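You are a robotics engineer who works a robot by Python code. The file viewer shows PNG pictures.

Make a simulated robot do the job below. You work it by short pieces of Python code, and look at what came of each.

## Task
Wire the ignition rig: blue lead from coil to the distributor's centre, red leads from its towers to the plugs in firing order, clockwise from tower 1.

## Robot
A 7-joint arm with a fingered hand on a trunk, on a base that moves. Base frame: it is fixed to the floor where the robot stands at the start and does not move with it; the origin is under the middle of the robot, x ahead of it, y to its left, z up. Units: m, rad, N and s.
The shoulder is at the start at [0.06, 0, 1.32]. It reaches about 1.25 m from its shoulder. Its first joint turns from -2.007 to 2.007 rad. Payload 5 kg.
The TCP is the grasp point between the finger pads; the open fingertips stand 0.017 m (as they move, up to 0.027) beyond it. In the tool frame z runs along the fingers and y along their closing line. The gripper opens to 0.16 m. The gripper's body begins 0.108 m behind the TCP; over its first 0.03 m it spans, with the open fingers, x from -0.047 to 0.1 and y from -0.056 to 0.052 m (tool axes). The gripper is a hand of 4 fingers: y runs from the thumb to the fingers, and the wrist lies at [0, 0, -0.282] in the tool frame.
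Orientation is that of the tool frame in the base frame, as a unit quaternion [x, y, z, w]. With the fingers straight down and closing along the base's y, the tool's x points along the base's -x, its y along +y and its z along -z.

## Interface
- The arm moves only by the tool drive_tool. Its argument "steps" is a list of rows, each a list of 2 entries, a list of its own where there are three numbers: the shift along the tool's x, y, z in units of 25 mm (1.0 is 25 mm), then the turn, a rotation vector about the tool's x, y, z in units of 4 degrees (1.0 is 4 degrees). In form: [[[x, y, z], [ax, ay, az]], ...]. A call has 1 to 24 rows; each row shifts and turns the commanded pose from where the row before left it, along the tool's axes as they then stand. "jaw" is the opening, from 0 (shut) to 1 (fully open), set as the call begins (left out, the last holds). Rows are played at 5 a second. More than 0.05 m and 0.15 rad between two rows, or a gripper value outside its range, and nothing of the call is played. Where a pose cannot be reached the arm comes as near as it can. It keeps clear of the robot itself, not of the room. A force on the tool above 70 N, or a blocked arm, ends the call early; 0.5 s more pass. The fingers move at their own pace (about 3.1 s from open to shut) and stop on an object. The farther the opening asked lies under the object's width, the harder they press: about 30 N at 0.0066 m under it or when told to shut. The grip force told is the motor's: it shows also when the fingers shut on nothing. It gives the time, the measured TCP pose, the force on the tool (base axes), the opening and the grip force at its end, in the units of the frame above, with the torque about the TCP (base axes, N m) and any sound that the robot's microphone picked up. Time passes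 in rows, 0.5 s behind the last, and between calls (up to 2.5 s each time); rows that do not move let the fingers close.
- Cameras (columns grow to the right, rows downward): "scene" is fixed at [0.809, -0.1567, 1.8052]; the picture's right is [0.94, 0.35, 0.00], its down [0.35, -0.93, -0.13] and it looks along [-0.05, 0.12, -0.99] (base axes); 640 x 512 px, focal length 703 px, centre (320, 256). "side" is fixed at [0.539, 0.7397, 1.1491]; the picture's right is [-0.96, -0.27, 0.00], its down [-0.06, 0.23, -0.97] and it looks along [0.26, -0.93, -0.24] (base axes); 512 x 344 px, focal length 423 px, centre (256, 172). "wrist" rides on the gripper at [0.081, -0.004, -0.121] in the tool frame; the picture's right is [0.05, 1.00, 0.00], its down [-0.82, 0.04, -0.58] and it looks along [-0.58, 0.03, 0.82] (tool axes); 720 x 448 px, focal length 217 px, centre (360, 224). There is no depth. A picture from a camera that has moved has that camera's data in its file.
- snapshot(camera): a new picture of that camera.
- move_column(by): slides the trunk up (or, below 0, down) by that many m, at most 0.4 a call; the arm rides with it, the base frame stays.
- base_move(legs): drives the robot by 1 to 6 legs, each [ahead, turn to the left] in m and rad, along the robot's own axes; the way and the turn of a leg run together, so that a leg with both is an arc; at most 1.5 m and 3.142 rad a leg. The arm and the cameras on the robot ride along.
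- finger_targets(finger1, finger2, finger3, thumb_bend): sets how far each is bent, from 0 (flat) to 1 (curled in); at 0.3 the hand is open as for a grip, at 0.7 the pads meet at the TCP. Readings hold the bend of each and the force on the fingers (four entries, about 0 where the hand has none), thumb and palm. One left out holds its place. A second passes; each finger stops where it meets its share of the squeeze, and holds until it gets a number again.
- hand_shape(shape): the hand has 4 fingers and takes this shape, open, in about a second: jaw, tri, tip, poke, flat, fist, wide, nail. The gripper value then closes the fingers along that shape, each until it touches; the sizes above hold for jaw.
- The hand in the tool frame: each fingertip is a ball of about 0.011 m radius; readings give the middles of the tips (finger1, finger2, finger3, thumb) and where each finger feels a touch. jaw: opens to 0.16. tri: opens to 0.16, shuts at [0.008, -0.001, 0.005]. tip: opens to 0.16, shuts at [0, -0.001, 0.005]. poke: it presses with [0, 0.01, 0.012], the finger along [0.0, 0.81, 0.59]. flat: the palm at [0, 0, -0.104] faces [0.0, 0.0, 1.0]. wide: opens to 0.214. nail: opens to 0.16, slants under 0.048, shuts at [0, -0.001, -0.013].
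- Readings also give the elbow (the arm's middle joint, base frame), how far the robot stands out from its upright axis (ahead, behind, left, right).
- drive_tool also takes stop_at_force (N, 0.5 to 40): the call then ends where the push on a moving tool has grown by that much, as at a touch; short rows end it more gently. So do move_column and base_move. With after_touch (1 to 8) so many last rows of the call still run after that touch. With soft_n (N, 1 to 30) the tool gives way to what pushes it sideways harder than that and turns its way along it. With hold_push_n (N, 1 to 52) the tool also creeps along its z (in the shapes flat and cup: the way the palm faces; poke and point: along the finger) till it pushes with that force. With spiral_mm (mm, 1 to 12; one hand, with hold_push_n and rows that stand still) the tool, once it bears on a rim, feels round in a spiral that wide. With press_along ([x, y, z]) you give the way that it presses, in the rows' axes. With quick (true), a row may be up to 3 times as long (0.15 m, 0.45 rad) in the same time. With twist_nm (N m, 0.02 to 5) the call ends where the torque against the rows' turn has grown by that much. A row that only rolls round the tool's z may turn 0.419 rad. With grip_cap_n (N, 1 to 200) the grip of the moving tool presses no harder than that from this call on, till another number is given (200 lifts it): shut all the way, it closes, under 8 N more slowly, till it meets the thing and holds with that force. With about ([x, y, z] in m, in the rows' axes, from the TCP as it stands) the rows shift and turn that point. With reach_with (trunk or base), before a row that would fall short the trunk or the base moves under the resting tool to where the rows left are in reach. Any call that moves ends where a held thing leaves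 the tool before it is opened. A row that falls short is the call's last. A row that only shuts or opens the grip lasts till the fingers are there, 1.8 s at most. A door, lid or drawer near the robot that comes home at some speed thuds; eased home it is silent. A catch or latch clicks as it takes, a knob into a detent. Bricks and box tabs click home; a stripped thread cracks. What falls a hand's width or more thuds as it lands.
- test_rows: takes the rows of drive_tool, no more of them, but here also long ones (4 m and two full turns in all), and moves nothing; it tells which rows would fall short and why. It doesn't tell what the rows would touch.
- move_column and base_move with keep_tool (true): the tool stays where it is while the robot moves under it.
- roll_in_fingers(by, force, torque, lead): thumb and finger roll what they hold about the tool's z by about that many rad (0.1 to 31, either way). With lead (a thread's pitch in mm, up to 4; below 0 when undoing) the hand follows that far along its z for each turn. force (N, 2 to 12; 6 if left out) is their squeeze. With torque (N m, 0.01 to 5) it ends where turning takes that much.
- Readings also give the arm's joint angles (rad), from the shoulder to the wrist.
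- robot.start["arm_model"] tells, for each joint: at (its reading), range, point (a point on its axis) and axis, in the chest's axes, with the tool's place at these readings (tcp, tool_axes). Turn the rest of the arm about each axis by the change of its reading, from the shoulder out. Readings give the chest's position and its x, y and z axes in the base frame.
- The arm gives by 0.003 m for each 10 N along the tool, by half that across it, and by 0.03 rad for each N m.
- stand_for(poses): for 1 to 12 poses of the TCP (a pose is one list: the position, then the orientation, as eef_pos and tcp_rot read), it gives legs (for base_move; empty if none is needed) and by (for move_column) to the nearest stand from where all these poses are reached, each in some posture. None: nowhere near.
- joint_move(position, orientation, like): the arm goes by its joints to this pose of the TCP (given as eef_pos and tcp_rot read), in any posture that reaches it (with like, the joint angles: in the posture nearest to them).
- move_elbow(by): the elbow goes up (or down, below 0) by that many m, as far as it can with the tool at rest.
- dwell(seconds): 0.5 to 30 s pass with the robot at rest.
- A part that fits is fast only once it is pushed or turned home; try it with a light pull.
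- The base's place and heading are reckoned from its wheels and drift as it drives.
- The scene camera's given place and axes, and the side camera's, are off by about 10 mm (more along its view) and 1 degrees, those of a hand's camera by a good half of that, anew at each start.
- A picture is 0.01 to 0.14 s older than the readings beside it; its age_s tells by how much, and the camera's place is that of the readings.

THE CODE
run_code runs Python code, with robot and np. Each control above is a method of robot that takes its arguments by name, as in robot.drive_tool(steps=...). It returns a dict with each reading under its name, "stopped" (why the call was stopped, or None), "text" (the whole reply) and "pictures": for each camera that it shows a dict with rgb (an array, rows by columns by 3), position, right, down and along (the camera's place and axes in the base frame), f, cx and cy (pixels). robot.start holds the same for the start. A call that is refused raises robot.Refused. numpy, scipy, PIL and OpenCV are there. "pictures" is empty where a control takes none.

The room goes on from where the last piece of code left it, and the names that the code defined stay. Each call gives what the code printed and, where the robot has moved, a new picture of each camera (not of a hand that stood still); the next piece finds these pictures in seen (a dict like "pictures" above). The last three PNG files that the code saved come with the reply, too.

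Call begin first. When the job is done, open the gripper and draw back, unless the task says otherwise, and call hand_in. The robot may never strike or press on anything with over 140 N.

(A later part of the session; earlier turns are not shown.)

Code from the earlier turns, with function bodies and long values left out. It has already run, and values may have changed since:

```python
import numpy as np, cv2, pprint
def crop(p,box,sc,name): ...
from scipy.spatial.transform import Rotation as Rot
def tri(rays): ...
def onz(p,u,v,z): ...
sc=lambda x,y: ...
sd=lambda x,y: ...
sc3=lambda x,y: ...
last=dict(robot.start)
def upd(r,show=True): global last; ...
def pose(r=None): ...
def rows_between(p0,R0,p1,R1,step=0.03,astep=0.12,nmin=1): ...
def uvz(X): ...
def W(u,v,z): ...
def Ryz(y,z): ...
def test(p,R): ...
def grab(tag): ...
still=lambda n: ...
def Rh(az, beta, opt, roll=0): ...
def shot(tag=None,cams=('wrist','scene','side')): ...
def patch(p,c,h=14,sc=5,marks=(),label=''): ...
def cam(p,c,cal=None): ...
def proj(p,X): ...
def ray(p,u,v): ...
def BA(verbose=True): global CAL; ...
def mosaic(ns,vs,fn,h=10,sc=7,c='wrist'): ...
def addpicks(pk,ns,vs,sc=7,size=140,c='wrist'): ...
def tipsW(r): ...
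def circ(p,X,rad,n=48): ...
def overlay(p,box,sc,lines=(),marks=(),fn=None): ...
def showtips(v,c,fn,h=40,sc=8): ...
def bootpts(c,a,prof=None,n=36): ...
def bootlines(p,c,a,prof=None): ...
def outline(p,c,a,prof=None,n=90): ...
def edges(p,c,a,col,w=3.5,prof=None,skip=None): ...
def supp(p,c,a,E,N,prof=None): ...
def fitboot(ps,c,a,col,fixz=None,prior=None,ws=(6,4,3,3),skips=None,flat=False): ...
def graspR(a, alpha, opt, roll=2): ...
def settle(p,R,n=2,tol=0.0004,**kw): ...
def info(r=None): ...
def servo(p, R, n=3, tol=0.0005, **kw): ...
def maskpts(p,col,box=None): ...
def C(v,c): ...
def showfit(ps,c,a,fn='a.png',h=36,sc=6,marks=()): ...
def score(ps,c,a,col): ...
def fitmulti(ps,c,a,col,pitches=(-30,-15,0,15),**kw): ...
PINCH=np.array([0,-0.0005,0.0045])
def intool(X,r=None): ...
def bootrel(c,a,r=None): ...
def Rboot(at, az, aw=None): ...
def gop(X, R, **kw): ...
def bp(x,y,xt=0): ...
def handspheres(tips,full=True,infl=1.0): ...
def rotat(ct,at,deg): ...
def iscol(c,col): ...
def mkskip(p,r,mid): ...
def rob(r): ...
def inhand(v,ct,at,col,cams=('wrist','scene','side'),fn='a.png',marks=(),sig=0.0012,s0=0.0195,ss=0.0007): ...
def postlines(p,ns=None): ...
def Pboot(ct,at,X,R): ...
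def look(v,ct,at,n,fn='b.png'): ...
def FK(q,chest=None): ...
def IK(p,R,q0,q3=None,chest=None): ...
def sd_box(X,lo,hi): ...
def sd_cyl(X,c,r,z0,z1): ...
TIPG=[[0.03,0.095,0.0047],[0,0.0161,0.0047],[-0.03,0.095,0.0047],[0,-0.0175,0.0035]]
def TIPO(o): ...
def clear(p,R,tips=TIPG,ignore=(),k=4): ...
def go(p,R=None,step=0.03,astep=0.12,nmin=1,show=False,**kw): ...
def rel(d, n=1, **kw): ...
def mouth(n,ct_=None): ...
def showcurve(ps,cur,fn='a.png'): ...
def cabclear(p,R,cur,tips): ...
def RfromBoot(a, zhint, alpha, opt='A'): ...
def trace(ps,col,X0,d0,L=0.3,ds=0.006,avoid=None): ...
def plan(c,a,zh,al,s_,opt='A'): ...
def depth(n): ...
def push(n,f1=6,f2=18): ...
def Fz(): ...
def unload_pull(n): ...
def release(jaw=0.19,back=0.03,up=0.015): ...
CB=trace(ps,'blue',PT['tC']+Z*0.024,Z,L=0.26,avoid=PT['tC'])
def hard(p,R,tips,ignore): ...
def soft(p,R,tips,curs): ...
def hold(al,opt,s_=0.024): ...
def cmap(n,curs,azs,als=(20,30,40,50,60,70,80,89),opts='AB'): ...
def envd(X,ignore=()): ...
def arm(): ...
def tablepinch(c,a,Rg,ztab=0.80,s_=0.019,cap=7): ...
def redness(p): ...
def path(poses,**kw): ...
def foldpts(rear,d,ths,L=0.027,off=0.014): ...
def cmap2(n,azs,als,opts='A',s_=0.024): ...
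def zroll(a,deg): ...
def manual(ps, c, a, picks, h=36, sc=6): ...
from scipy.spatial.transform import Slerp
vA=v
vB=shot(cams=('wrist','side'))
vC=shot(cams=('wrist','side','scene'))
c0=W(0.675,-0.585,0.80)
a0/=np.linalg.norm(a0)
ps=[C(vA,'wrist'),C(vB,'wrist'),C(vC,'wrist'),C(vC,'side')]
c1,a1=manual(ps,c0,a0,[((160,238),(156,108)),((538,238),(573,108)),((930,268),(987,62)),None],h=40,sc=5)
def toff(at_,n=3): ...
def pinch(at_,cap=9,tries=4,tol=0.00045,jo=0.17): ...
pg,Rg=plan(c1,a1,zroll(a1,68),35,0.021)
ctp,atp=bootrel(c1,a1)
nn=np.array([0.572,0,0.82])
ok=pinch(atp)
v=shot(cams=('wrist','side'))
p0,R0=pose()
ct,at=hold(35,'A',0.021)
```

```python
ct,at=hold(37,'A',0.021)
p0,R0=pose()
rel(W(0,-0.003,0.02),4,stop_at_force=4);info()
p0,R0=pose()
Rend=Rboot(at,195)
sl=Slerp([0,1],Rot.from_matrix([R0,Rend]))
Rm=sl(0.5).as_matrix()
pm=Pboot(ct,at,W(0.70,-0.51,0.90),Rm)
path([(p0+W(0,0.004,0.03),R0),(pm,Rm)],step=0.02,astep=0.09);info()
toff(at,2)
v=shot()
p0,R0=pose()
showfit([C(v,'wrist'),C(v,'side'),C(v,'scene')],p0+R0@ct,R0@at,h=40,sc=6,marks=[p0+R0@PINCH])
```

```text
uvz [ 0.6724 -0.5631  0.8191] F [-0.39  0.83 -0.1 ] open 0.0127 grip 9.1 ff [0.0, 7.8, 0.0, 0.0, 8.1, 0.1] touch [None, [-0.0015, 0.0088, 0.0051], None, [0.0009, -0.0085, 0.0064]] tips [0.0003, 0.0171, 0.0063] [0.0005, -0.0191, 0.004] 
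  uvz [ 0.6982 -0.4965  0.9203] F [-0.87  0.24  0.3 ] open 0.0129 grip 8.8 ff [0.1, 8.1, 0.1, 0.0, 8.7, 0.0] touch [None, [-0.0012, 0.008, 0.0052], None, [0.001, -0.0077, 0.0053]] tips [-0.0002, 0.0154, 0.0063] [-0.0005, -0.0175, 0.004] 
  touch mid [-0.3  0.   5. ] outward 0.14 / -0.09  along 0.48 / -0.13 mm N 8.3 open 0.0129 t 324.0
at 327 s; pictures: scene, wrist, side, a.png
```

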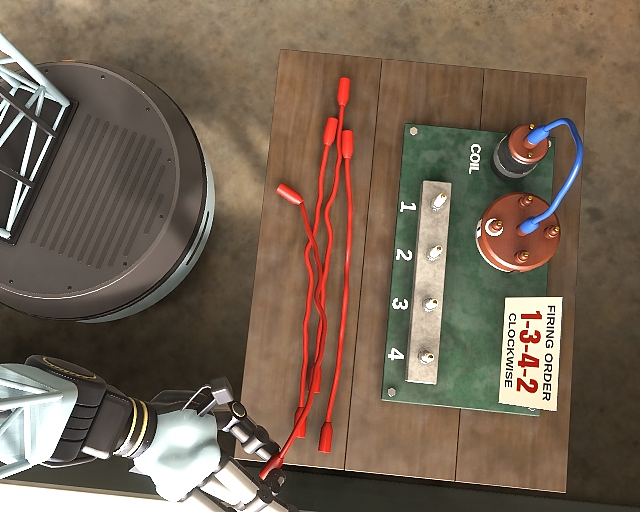

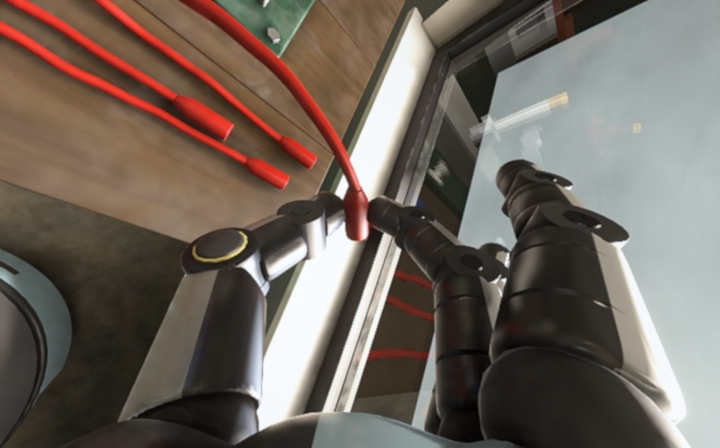

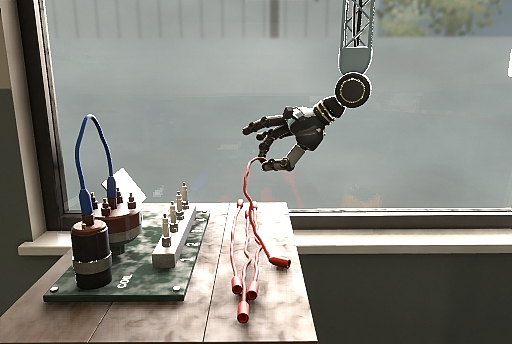

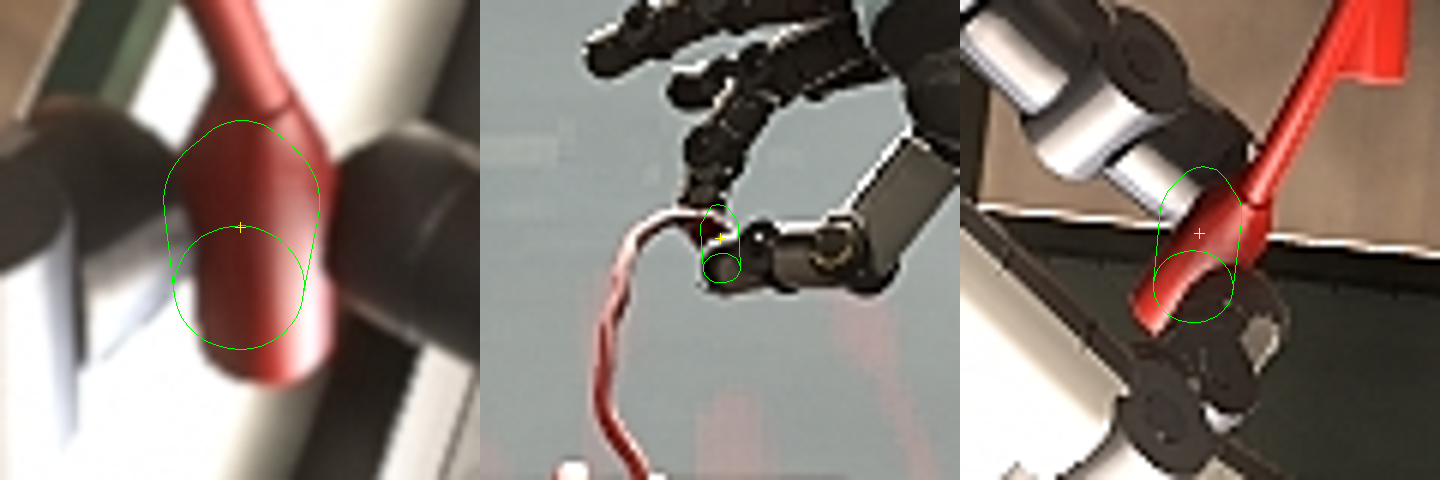

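```python
c_,a_=rotat(ct,at,-25)
print(c_,a_)
ct2,at2=inhand(v,c_+[0,0.001,0],a_,'red',s0=0.021,ss=0.001,sig=0.001)
cmap('p3',[CB],range(150,290,15),als=(10,20,30,40,50,60,70),opts='A')
```

```text
[-0.0205 -0.0005  0.0089] [-0.9781  0.      0.2079]
  n [12, 35, 7] [0.09, 0.13, 0.15] world [ 0.695  -0.5129  0.9044] [-0.3726 -0.6769 -0.6348] fixed-cam shift [ 0.0024 -0.0037  0.0007]
  boot in tool [-0.0198  0.0013  0.0112] [-0.9601  0.0165  0.2792] s=20.9 mm off y 1.4, outward 0.9 mm alpha 16.2
p3 A    alpha (10, 20, 30, 40, 50, 60, 70)
 150   -2 p2   114 |   4 p2   110 |  10 p2   106 |  14 p2   101 |  19 p2    95 |  22 p2    90 |  24 p4    85 |
 165    9 p2   127 |  12 p2   125 |  14 p2   122 |  17 p2   118 |  19 p2   112 |  21 p2   105 |  19 p4    98 |
 180   10 p4   131 |  12 p4   131 |  14 p4   131 |  17 p4   129 |  18 p4   126 |  19 p4   121 |  19 p4   110 |
 195    6 p4   135 |   8 p4   135 |   9 p4   135 |  10 p4   135 |  11 p4   134 |  12 p4   124 |  13 p4   103 |
 210    1 p4   139 |   6 p4   139 |   7 p4   139 |   8 p4   139 |  11 p4   139 |  14 p4   123 |  16 p4    98 |
 225   -1 p4   143 |   7 p4   143 |  10 p4   143 |  13 p4   143 |  18 p4   143 |  23 p4   123 |  28 p4    96 |
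 240    4 p4   138 |  14 p4   133 |  17 p4   129 |  24 p4   126 |  30 card 124 |  30 card 122 |  26 card  98 |
 255   -2 card 114 |   1 card 109 |   5 card 105 |   9 card 102 |  13 card  99 |  16 card  98 |  20 card  96 |
 270  -11 card  89 |  -8 card  85 |  -5 card  81 |  -2 card  78 |   2 card  75 |   5 card  74 |   9 card  73 |
 285  -11 card  66 | -11 card  62 |  -9 card  59 |  -6 card  57 |  -2 card  56 |   1 card  56 |   5 card  54 |
at 327 s; pictures: a.png
```

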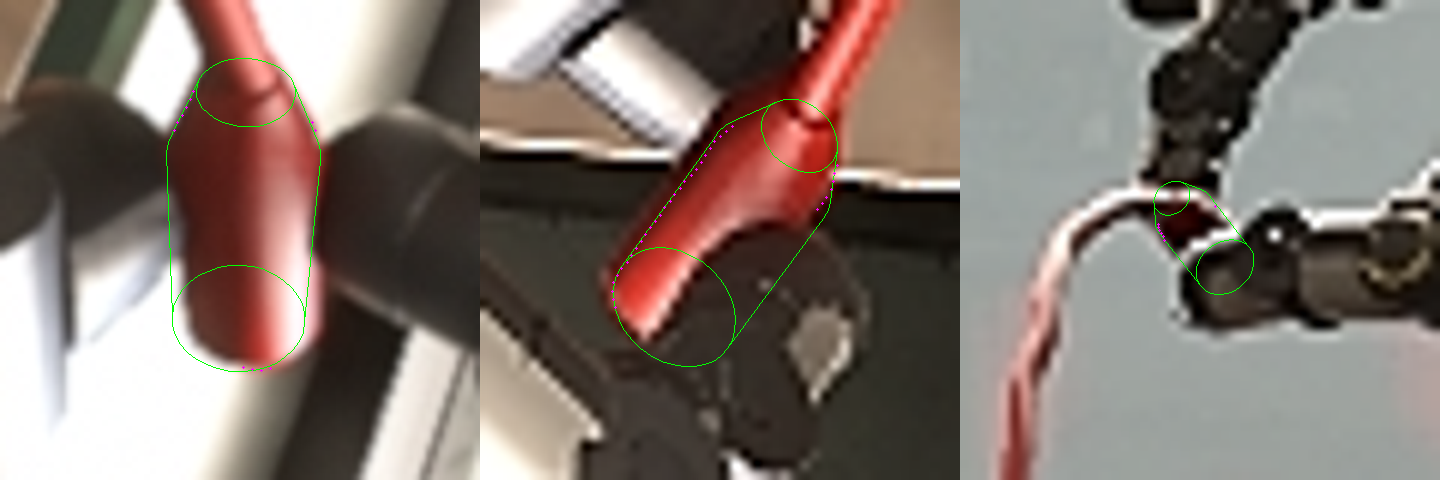

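```python
ct,at=hold(14,'A',0.021);ct=ct+[0,0.002,0]
p0,R0=pose()
Rend=Rboot(hold(25,'A')[1],182)
sl=Slerp([0,1],Rot.from_matrix([R0,Rend]))
R1=sl(0.3).as_matrix();R2=sl(0.8).as_matrix()
path([(W(0.775,-0.45,0.975),R1),(W(0.845,-0.365,0.995),R2)],step=0.015,astep=0.07,grip_cap_n=15);info();arm()
toff(at,2)
v=shot()
ct2,at2=inhand(v,ct,at,'red',s0=0.021,ss=0.001,sig=0.001)
```

```text
uvz [ 0.8444 -0.3642  0.9973] F [-0.4   0.42  0.  ] open 0.013 grip 15.4 ff [0.0, 13.5, 0.0, 0.0, 13.1, 0.1] touch [None, [-0.001, 0.0089, 0.0051], None, [0.0015, -0.0085, 0.0042]] tips [-0.0002, 0.0154, 0.0063] [-0.0006, -0.0172, 0.0032] 
  q [0.717, 0.977, 0.365, 2.122, -0.66, -0.815, 1.199] elbow [ 0.45 -0.41  1.57]
  touch mid [-0.2  0.6  4.9] outward 0.20 / 0.15  along 0.23 / -0.19 mm N 13.3 open 0.013 t 335.4
  n [26, 41, 0] [0.76, 0.2, None] world [ 0.8375 -0.3681  0.9769] [-0.5042 -0.1168 -0.8557] fixed-cam shift [-0.0015 -0.0035 -0.0001]
  boot in tool [-0.0214  0.0005  0.0035] [-0.9987 -0.0383 -0.0346] s=21.3 mm off y 1.8, outward -0.3 mm alpha -2.0
at 338 s; pictures: scene, wrist, side, a.png
```

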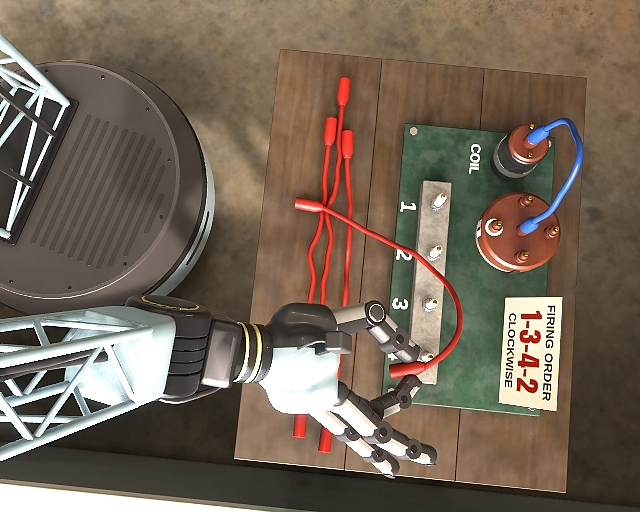

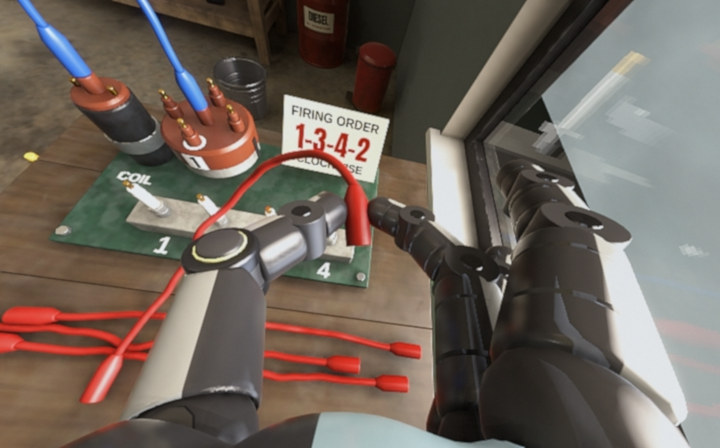

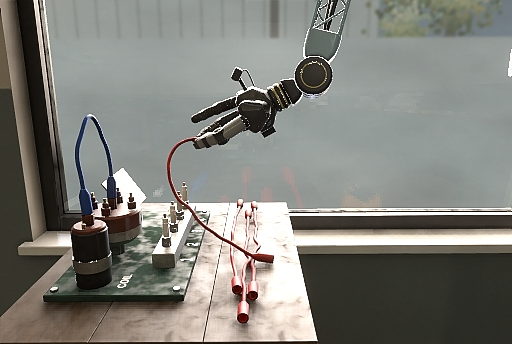

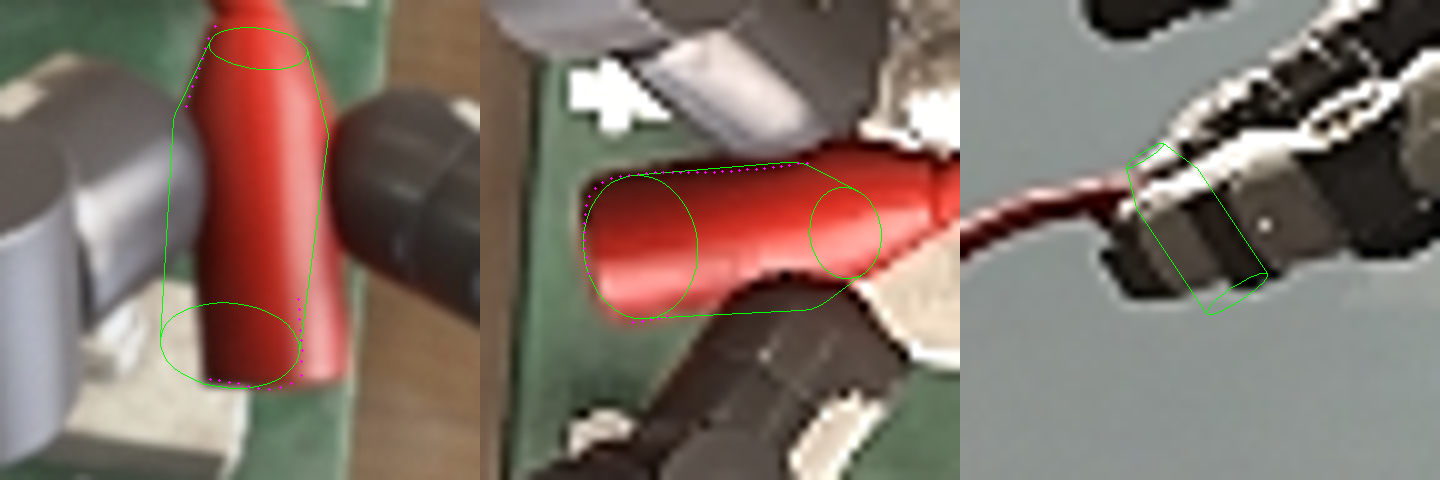

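```python
p0,R0=pose(v['r'])
ps=[C(v,'wrist'),C(v,'scene'),C(v,'side')]
c_,a_=hold(-50,'A',0.021);c_=p0+R0@(c_+[0,0.002,0]);a_=R0@a_
showfit(ps,c_,a_,h=40,sc=6)
try:
    cur=trace(ps,'red',c_-a_*0.04,-a_,L=0.36)
    print(np.array([uvz(x) for x in cur[::4]]).round(3))
    showcurve(ps,[cur],fn='b.png')
except Exception as e: print(e)
```

```text
[[ 0.867 -0.364  0.999]
 [ 0.886 -0.349  0.997]
 [ 0.899 -0.331  0.99 ]
 [ 0.904 -0.309  0.981]
 [ 0.905 -0.29   0.966]
 [ 0.904 -0.273  0.95 ]
 [ 0.898 -0.258  0.932]
 [ 0.888 -0.244  0.915]
 [ 0.876 -0.23   0.9  ]
 [ 0.858 -0.217  0.891]
 [ 0.843 -0.207  0.875]
 [ 0.827 -0.198  0.86 ]
 [ 0.808 -0.19   0.848]
 [ 0.789 -0.183  0.836]
 [ 0.768 -0.174  0.828]
 [ 0.748 -0.164  0.82 ]]
at 338 s; pictures: a.png, b.png
```

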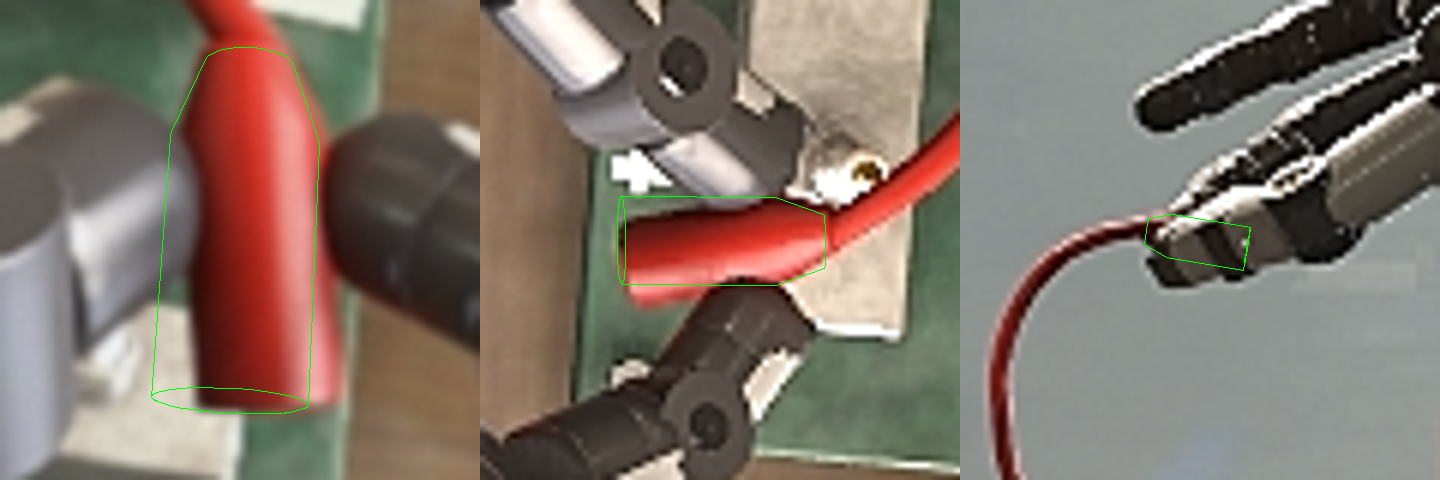

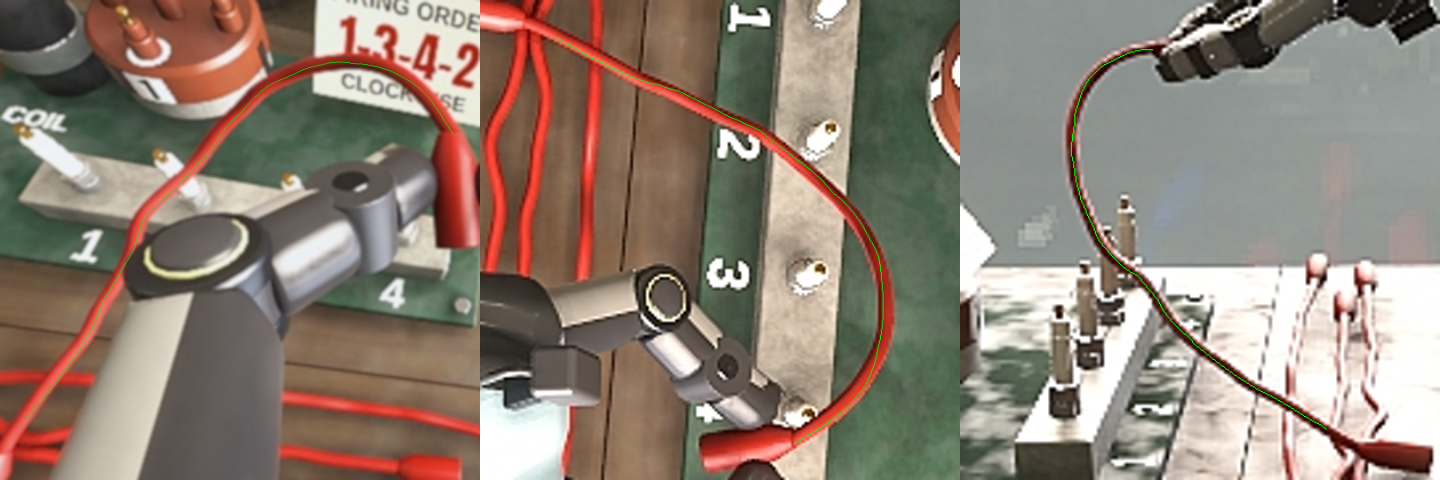

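```python
p0,R0=pose()
aw=W(0,-1,-0.2);aw/=np.linalg.norm(aw)
Rt=RfromBoot(aw,zroll(aw,75),45,'A')
sl=Slerp([0,1],Rot.from_matrix([R0,Rt]));print(np.degrees(Rot.from_matrix(R0.T@Rt).magnitude()))
P=[(W(0.80,-0.39,1.02),sl(0.15).as_matrix()),(W(0.745,-0.45,0.98),sl(0.55).as_matrix()),(W(0.71,-0.535,0.905),Rt)]
for p_,R_ in P: print(clear(p_,R_))
path(P,step=0.018,astep=0.08,grip_cap_n=7);info();arm()
toff(hold(20,'A')[1],1)
v=shot()
p0,R0=pose(v['r'])
ps=[C(v,'wrist'),C(v,'scene'),C(v,'side')]
c_,a_=hold(20,'A',0.021);c_=p0+R0@(c_+[0,0.002,0]);a_=R0@a_
showfit(ps,c_,a_,h=40,sc=6)
```

```text
76.01194992455129
p4 126 p3 154 wall 155 block 166
wall 110 table 147 p4 162 block 166
table 50 wall 67 board 177 block 182
  uvz [ 0.7074 -0.536   0.905 ] F [-0.08 -0.29  1.1 ] open 0.0109 grip 6.4 ff [0.0, 4.6, 0.0, 0.0, 4.5, 0.0] touch [None, [-0.0007, 0.0061, 0.0037], None, [0.0006, -0.0098, 0.004]] tips [0.0003, 0.013, 0.0057] [-0.0001, -0.0173, 0.004] 
  q [0.319, 1.225, -0.152, 2.115, 0.077, -1.426, 0.12] elbow [ 0.59 -0.33  1.45]
  touch mid [-0.3 -2.1  3.8] outward -0.79 / -1.06  along -0.02 / -0.01 mm N 4.7 open 0.0109 t 346.3
at 347 s; pictures: scene, wrist, side, a.png
```

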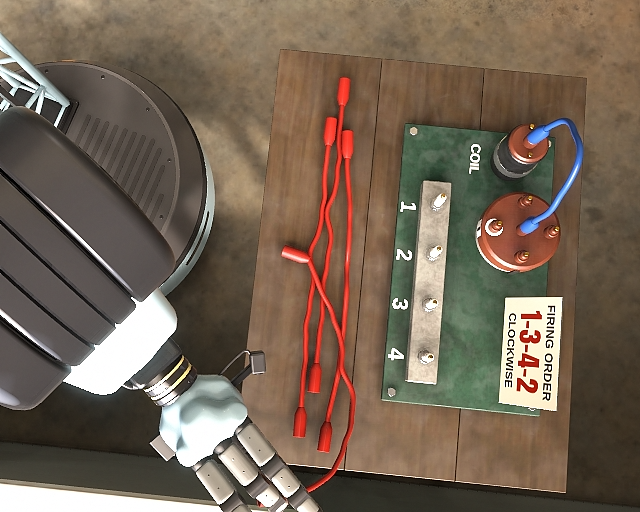

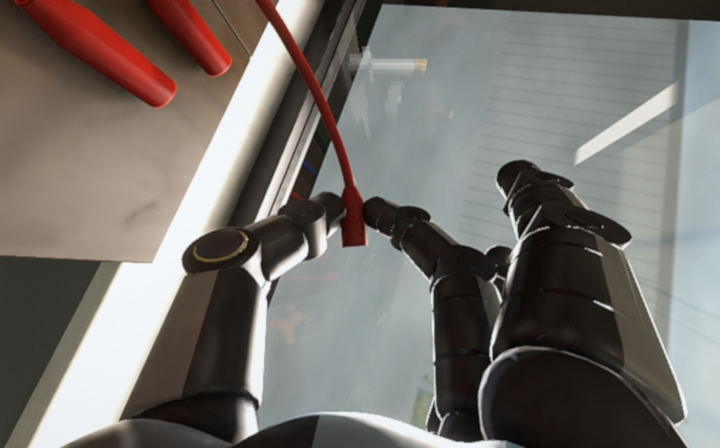

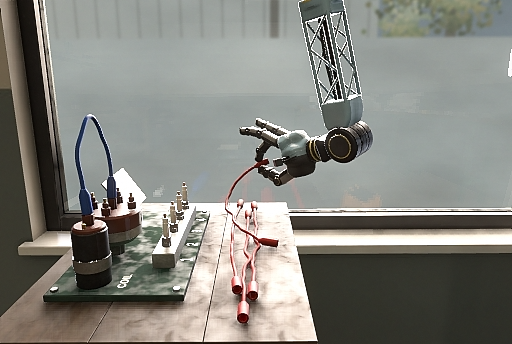

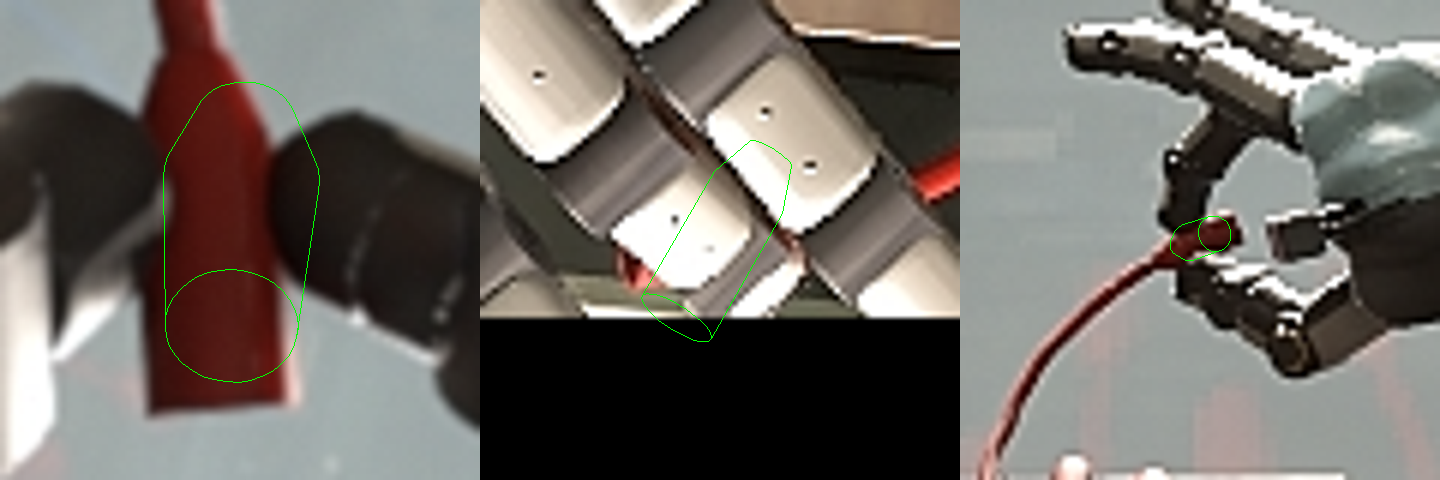

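```python
c_,a_=hold(-27,'A',0.023)
ct2,at2=inhand(v,c_+[0,-0.002,0],a_,'red',cams=('wrist','side'),s0=0.023,ss=0.002,sig=0.001)
p0,R0=pose(v['r']);aw=R0@at2;print(uvz(aw))
cur=trace(ps,'red',p0+R0@(ct2-at2*0.04),-aw,L=0.22)
print(np.array([uvz(x) for x in cur[::4]]).round(3))
showcurve(ps,[cur],fn='b.png')
ah=W(np.cos(np.radians(205)),np.sin(np.radians(205)),0)
q=np.array(last['joint angles'])
for al in(-25,0,25,45,55):
    R_=graspR(ah,al,'A',0);p_=W(0.70,-0.46,0.83)
    q,e,J=IK(p_,R_,q);print(al,q.round(2),round(e,4),clear(p_,R_))
print([j['range'] for j in robot.start['arm_model']['joints']] if 'joints' in robot.start['arm_model'] else robot.start['arm_model'])
```

```text
n [29, 1] [0.58, 0.53] world [ 0.6889 -0.5484  0.9081] [-0.8848 -0.3865  0.2602] fixed-cam shift [ 0.0008 -0.0002  0.0008]
  boot in tool [-0.0218  0.0007 -0.0056] [-0.8977  0.0882 -0.4317] s=24.1 mm off y -0.9, outward 0.3 mm alpha -25.6
[-0.8848 -0.3865  0.2602]
[[ 0.724 -0.533  0.898]
 [ 0.744 -0.532  0.885]
 [ 0.763 -0.527  0.87 ]
 [ 0.779 -0.517  0.856]
 [ 0.787 -0.498  0.846]
 [ 0.79  -0.475  0.838]
 [ 0.795 -0.452  0.838]
 [ 0.795 -0.429  0.844]
 [ 0.792 -0.406  0.852]
 [ 0.786 -0.385  0.862]]
-25 [ 0.96  1.15  0.46  1.84  0.11  0.15 -0.01] 0.0 table 15 wall 80 board 133 block 168
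0 [ 0.39  1.05 -0.03  1.75  0.08  0.34  0.39] 0.0 table 14 wall 86 p4 114 block 122
25 [ 0.03  1.19 -0.33  1.54 -0.05  0.71  0.71] 0.0 table 14 block 56 p4 57 board 73
45 [-0.1   1.37 -0.44  1.31 -0.13  1.06  0.84] 0.0 block 9 table 11 board 21 p4 32
55 [-0.13  1.47 -0.48  1.18 -0.17  1.25  0.87] 0.0 board -5 block -1 table 7 p4 26
{'at': [0.61785, 0.41574, 0.34872, 1.98514, -0.19775, 0.77283, -1.72526], 'range': [[-1.95477, 1.95477], [-0.31416, 2.70526], [-2.56563, 2.56563], [0.03491, 2.56563], [-2.86234, 2.86234], [-2.00713, 2.00713], [-3.00197, 3.00197]], 'point': [[0.0599, 0.0, -0.0999], [0.0599, 0.0, 0.0001], [0.1092, -0.035, 0.1371], [0.263, -0.1262, 0.4404], [0.3934, -0.1551, 0.3644], [0.6097, -0.1885, 0.1402], [0.6097, -0.1885, 0.0702]], 'axis': [[0.0001, 0.0, -1.0], [0.5793, 0.8151, 0.0], [0.3291, -0.2339, 0.9149], [0.2896, 0.9471, 0.138], [0.6902, -0.1068, -0.7157], [0.1537, 0.9881, 0.0008], [0.0004, 0.0007, -1.0]], 'slides': [False, False, False, False, False, False, False], 'tcp': [0.6098, -0.1883, -0.1416], 'tool_axes': [[-1.0, -0.0001, -0.0004], [-0.0001, 1.0, 0.0007], [0.0004, 0.0007, -1.0]]}
at 347 s; pictures: a.png, b.png
```

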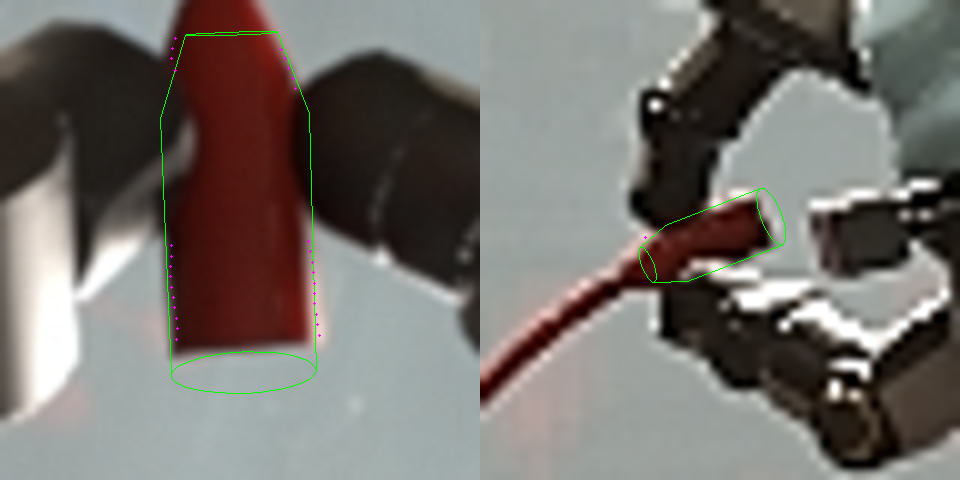

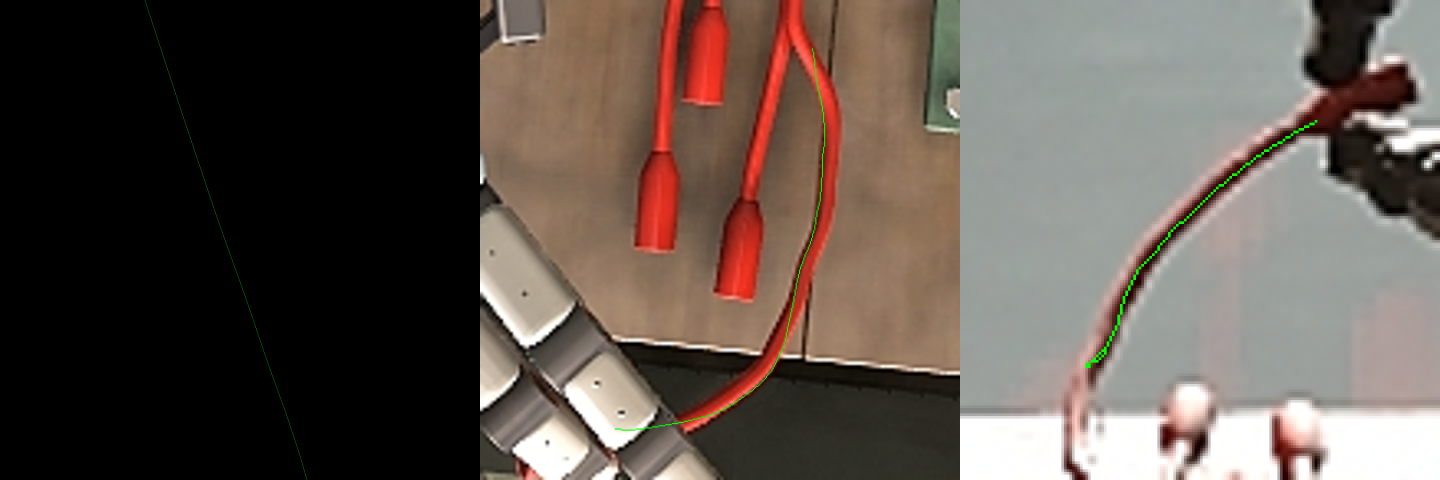

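```python
Rr=graspR(ah,-27,'A',0)
p0,R0=pose();print(np.degrees(Rot.from_matrix(R0.T@Rr).magnitude()))
path([(W(0.69,-0.505,0.895),Rr),(W(0.68,-0.49,0.85),Rr)],step=0.012,astep=0.09,grip_cap_n=12);info();arm()
toff(hold(-27,'A')[1],1)
v=shot()
p0,R0=pose(v['r'])
ps=[C(v,'wrist'),C(v,'scene'),C(v,'side')]
c_,a_=hold(-27,'A',0.021);c_=p0+R0@(c_+[0,0.001,0]);a_=R0@a_
showfit(ps,c_,a_,h=40,sc=6)
```

```text
74.77648613853503
  uvz [ 0.6802 -0.4905  0.8509] F [-0.05 -0.19  0.1 ] open 0.0099 grip 12.0 ff [0.0, 10.0, 0.0, 0.0, 9.8, 0.0] touch [None, [0.0, 0.0066, 0.0043], None, [-0.0005, -0.0104, 0.003]] tips [0.0002, 0.0139, 0.0049] [0.0002, -0.0165, 0.0029] 
  q [1.201, 1.225, 0.698, 1.834, -0.74, 0.272, 0.674] elbow [ 0.27 -0.53  1.46]
  touch mid [-0.3 -1.4  4.8] outward 0.31 / 1.03  along 0.18 / 0.04 mm N 10.0 open 0.0099 t 352.0
at 352 s; pictures: scene, wrist, side, a.png
```

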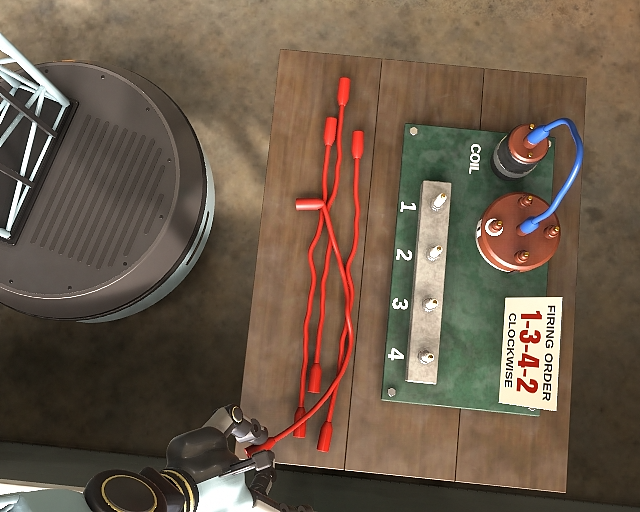

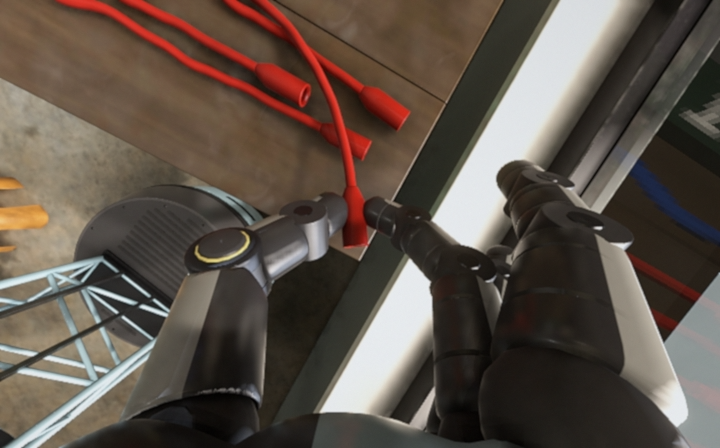

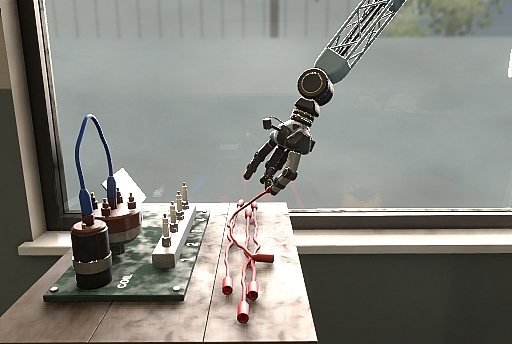

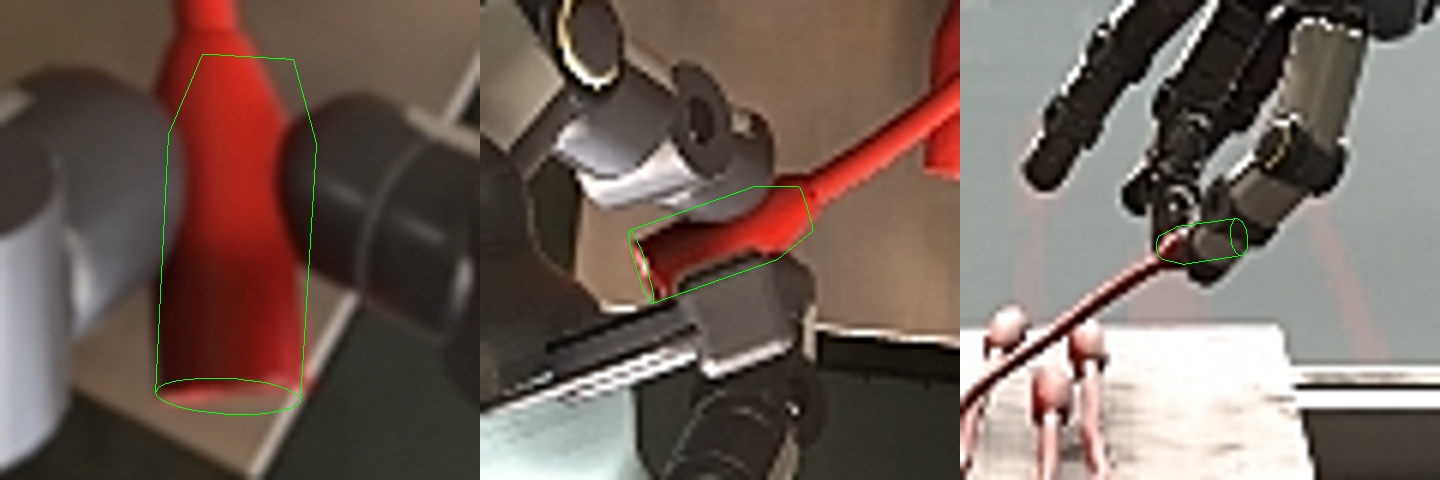

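```python
P=[(W(0.68,-0.492,0.832),graspR(ah,-10,'A',0)),(W(0.68,-0.494,0.828),graspR(ah,20,'A',0)),(W(0.68,-0.496,0.828),graspR(ah,52,'A',0))]
for p_,R_ in P:print(clear(p_,R_))
path(P[:2],step=0.006,astep=0.08,stop_at_force=5);info();arm()
path(P[2:],step=0.006,astep=0.07,stop_at_force=5);info();arm()
toff(hold(40,'A')[1],1)
v=shot()
p0,R0=pose(v['r'])
ps=[C(v,'wrist'),C(v,'scene'),C(v,'side')]
c_,a_=hold(38,'A',0.021);c_=p0+R0@(c_+[0,0.000,0]);a_=R0@a_
showfit(ps,c_,a_,h=40,sc=6)
```

```text
table 17 wall 55 board 165 block 172
table 13 wall 52 block 93 board 93
table 14 board 15 block 36 p4 45
  uvz [ 0.682  -0.494   0.8277] F [-0.75  0.31  0.5 ] open 0.0092 grip 12.2 ff [0.0, 9.1, 0.0, 0.0, 9.5, 0.1] touch [None, [-0.0004, 0.0082, 0.0047], None, [0.0005, -0.0078, 0.0045]] tips [0.0003, 0.0121, 0.0059] [0.0006, -0.0148, 0.0029] 
  q [0.489, 1.145, 0.204, 1.583, -0.764, 0.749, 1.136] elbow [ 0.54 -0.37  1.49]
  uvz [ 0.6799 -0.4947  0.8277] F [0.62 0.76 0.3 ] open 0.0087 grip 12.0 ff [0.1, 10.4, 0.0, 0.0, 11.1, 0.0] touch [None, [-0.0003, 0.0078, 0.0051], None, [0.0007, -0.0088, 0.0022]] tips [0.0001, 0.0135, 0.0053] [0.0006, -0.0148, 0.0029] 
  q [0.239, 1.382, 0.065, 1.227, -0.77, 1.312, 1.169] elbow [ 0.63 -0.29  1.38]
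  touch mid [0.2 0.  4.1] outward -0.25 / -0.50  along -0.47 / -0.03 mm N 10.5 open 0.0087 t 358.8
at 359 s; pictures: scene, wrist, side, a.png
```

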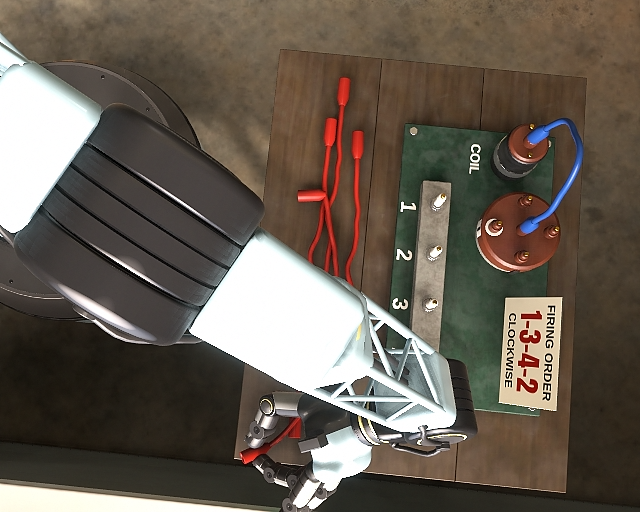

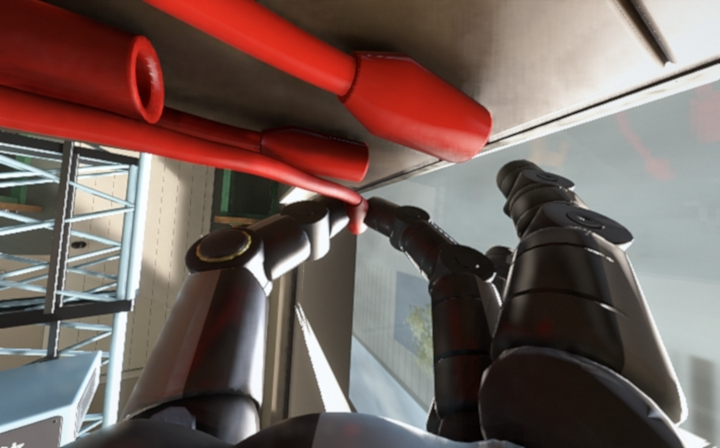

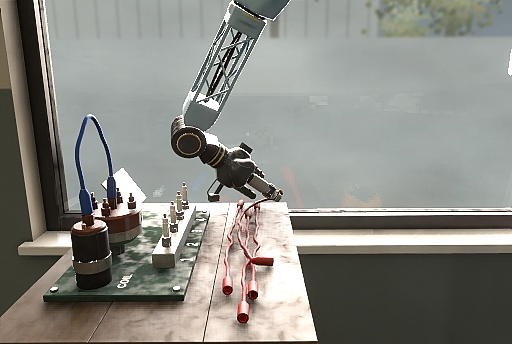

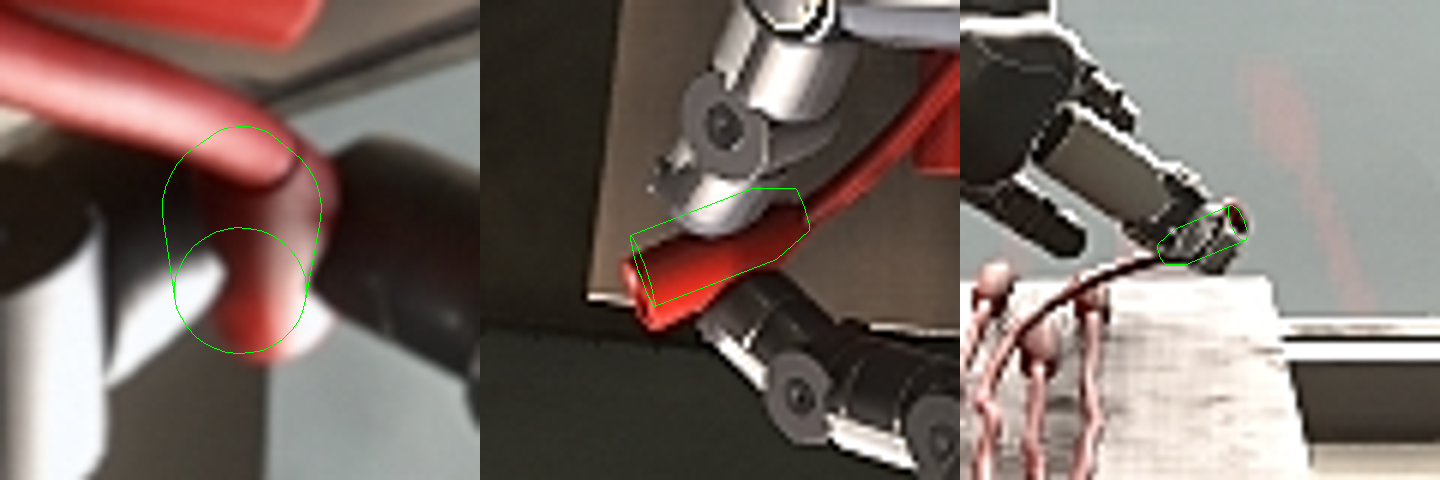

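```python
R_=graspR(ah,42,'A',0)
path([(W(0.68,-0.496,0.848),R_)],step=0.007,astep=0.06,grip_cap_n=20);info()
print(last['bend'],last['fingertips'])
r=robot.finger_targets(finger1=0.6);upd(r,False);info();print(last['bend'],last['fingertips'],last['shape'])
v=shot()
p0,R0=pose(v['r'])
ps=[C(v,'wrist'),C(v,'scene'),C(v,'side')]
c_,a_=hold(30,'A',0.021);c_=p0+R0@(c_+[0,0.002,0]);a_=R0@a_
showfit(ps,c_,a_,h=40,sc=6)
```

```text
uvz [ 0.68   -0.4967  0.8471] F [-0.02  0.32 -0.6 ] open 0.0087 grip 19.5 ff [0.1, 16.5, 0.0, 0.0, 16.5, 0.0] touch [None, [-0.0005, 0.0091, 0.0048], None, [0.0015, -0.0078, 0.0034]] tips [0.0006, 0.0126, 0.0052] [0.0006, -0.0148, 0.0029] 
[0.27, 0.69, 0.15, 0.68] [[0.0297, 0.0941, 0.0043], [0.0006, 0.0126, 0.0052], [-0.0301, 0.1076, -0.0007], [0.0006, -0.0148, 0.0029]]
  uvz [ 0.6797 -0.4971  0.8472] F [ 0.03 -0.17 -0.15] open 0.0732 grip 17.1 ff [0.1, 16.8, 0.0, 0.1, 16.7, 0.0] touch [None, [0.0005, 0.0087, 0.0049], None, [0.0012, -0.0081, 0.0035]] tips [0.0006, 0.0126, 0.0052] [0.0006, -0.0148, 0.0029] 
[0.41, 0.69, 0.15, 0.68] [[0.03, 0.0673, 0.0126], [0.0006, 0.0126, 0.0052], [-0.0301, 0.1076, -0.0007], [0.0006, -0.0148, 0.0029]] fingers
at 362 s; pictures: scene, wrist, side, a.png
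```

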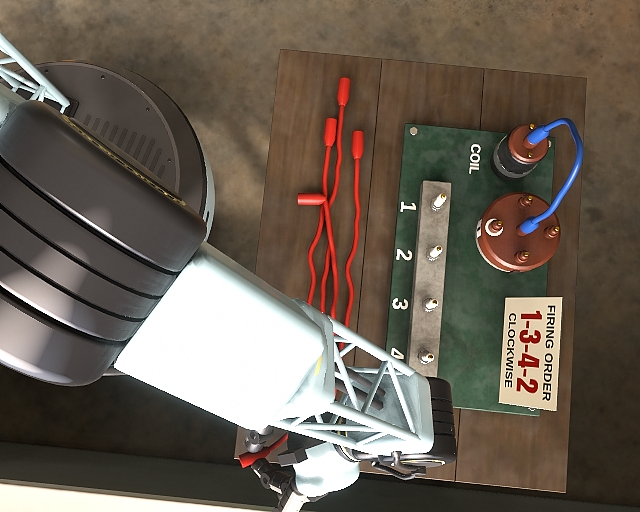

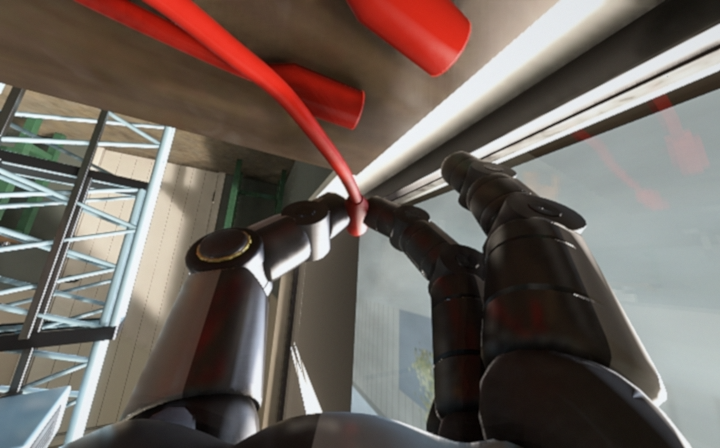

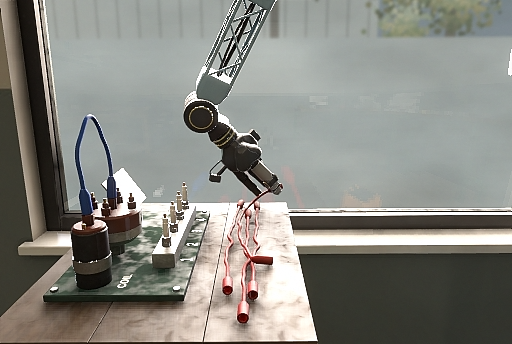

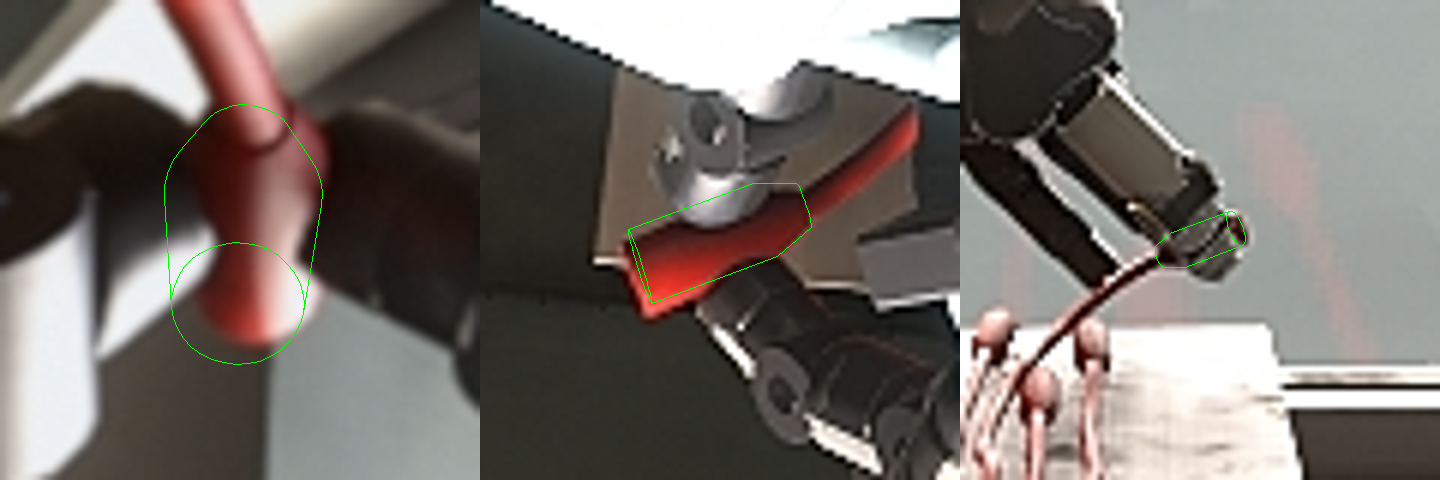

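```python
r=robot.finger_targets(finger1=0.77);upd(r,False);print(last['bend'],last['fingertips'][0],last['finger forces'])
for i in range(3):
    r=robot.dwell(seconds=0.6);upd(r,False);print(last['clock'],last['bend'],last['fingertips'][0],last['finger forces'],last['touch'])
    if last['bend'][0]>0.75 or last['finger forces'][0]>0.5:break
v=shot();print(last['bend'],last['fingertips'],last['finger forces'],last['touch'])
p0,R0=pose(v['r'])
ps=[C(v,'wrist'),C(v,'scene'),C(v,'side')]
c_,a_=hold(32,'A',0.021);c_=p0+R0@(c_+[0,0.002,0]);a_=R0@a_
showfit(ps,c_,a_,h=60,sc=4)
```

```text
[0.58, 0.69, 0.15, 0.68] [0.0301, 0.0321, 0.0113] [0.0, 17.0, 0.0, 0.0, 17.0, 0.0]
363.7 [0.6, 0.69, 0.15, 0.68] [0.0296, 0.028, 0.0124] [0.0, 16.9, 0.0, 0.1, 17.1, 0.0] [None, [0.0001, 0.0085, 0.005], None, [0.0007, -0.0077, 0.0032]]
364.3 [0.6, 0.69, 0.15, 0.68] [0.0296, 0.028, 0.0124] [0.1, 16.9, 0.0, 0.1, 17.1, 0.0] [None, [-0.0004, 0.0092, 0.0049], None, [0.0012, -0.0081, 0.0032]]
364.9 [0.6, 0.69, 0.15, 0.68] [0.0296, 0.028, 0.0124] [0.0, 17.0, 0.0, 0.0, 17.0, 0.1] [None, [-0.0005, 0.0097, 0.0049], None, [0.0015, -0.0091, 0.003]]
[0.6, 0.69, 0.15, 0.68] [[0.0296, 0.028, 0.0124], [0.0006, 0.0126, 0.0052], [-0.0301, 0.1076, -0.0007], [0.0006, -0.0148, 0.0029]] [0.0, 16.9, 0.1, 0.1, 17.0, 0.0] [None, [0.0005, 0.0089, 0.0048], None, [0.0006, -0.0081, 0.0026]]
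at 365 s; pictures: scene, wrist, side, a.png
```

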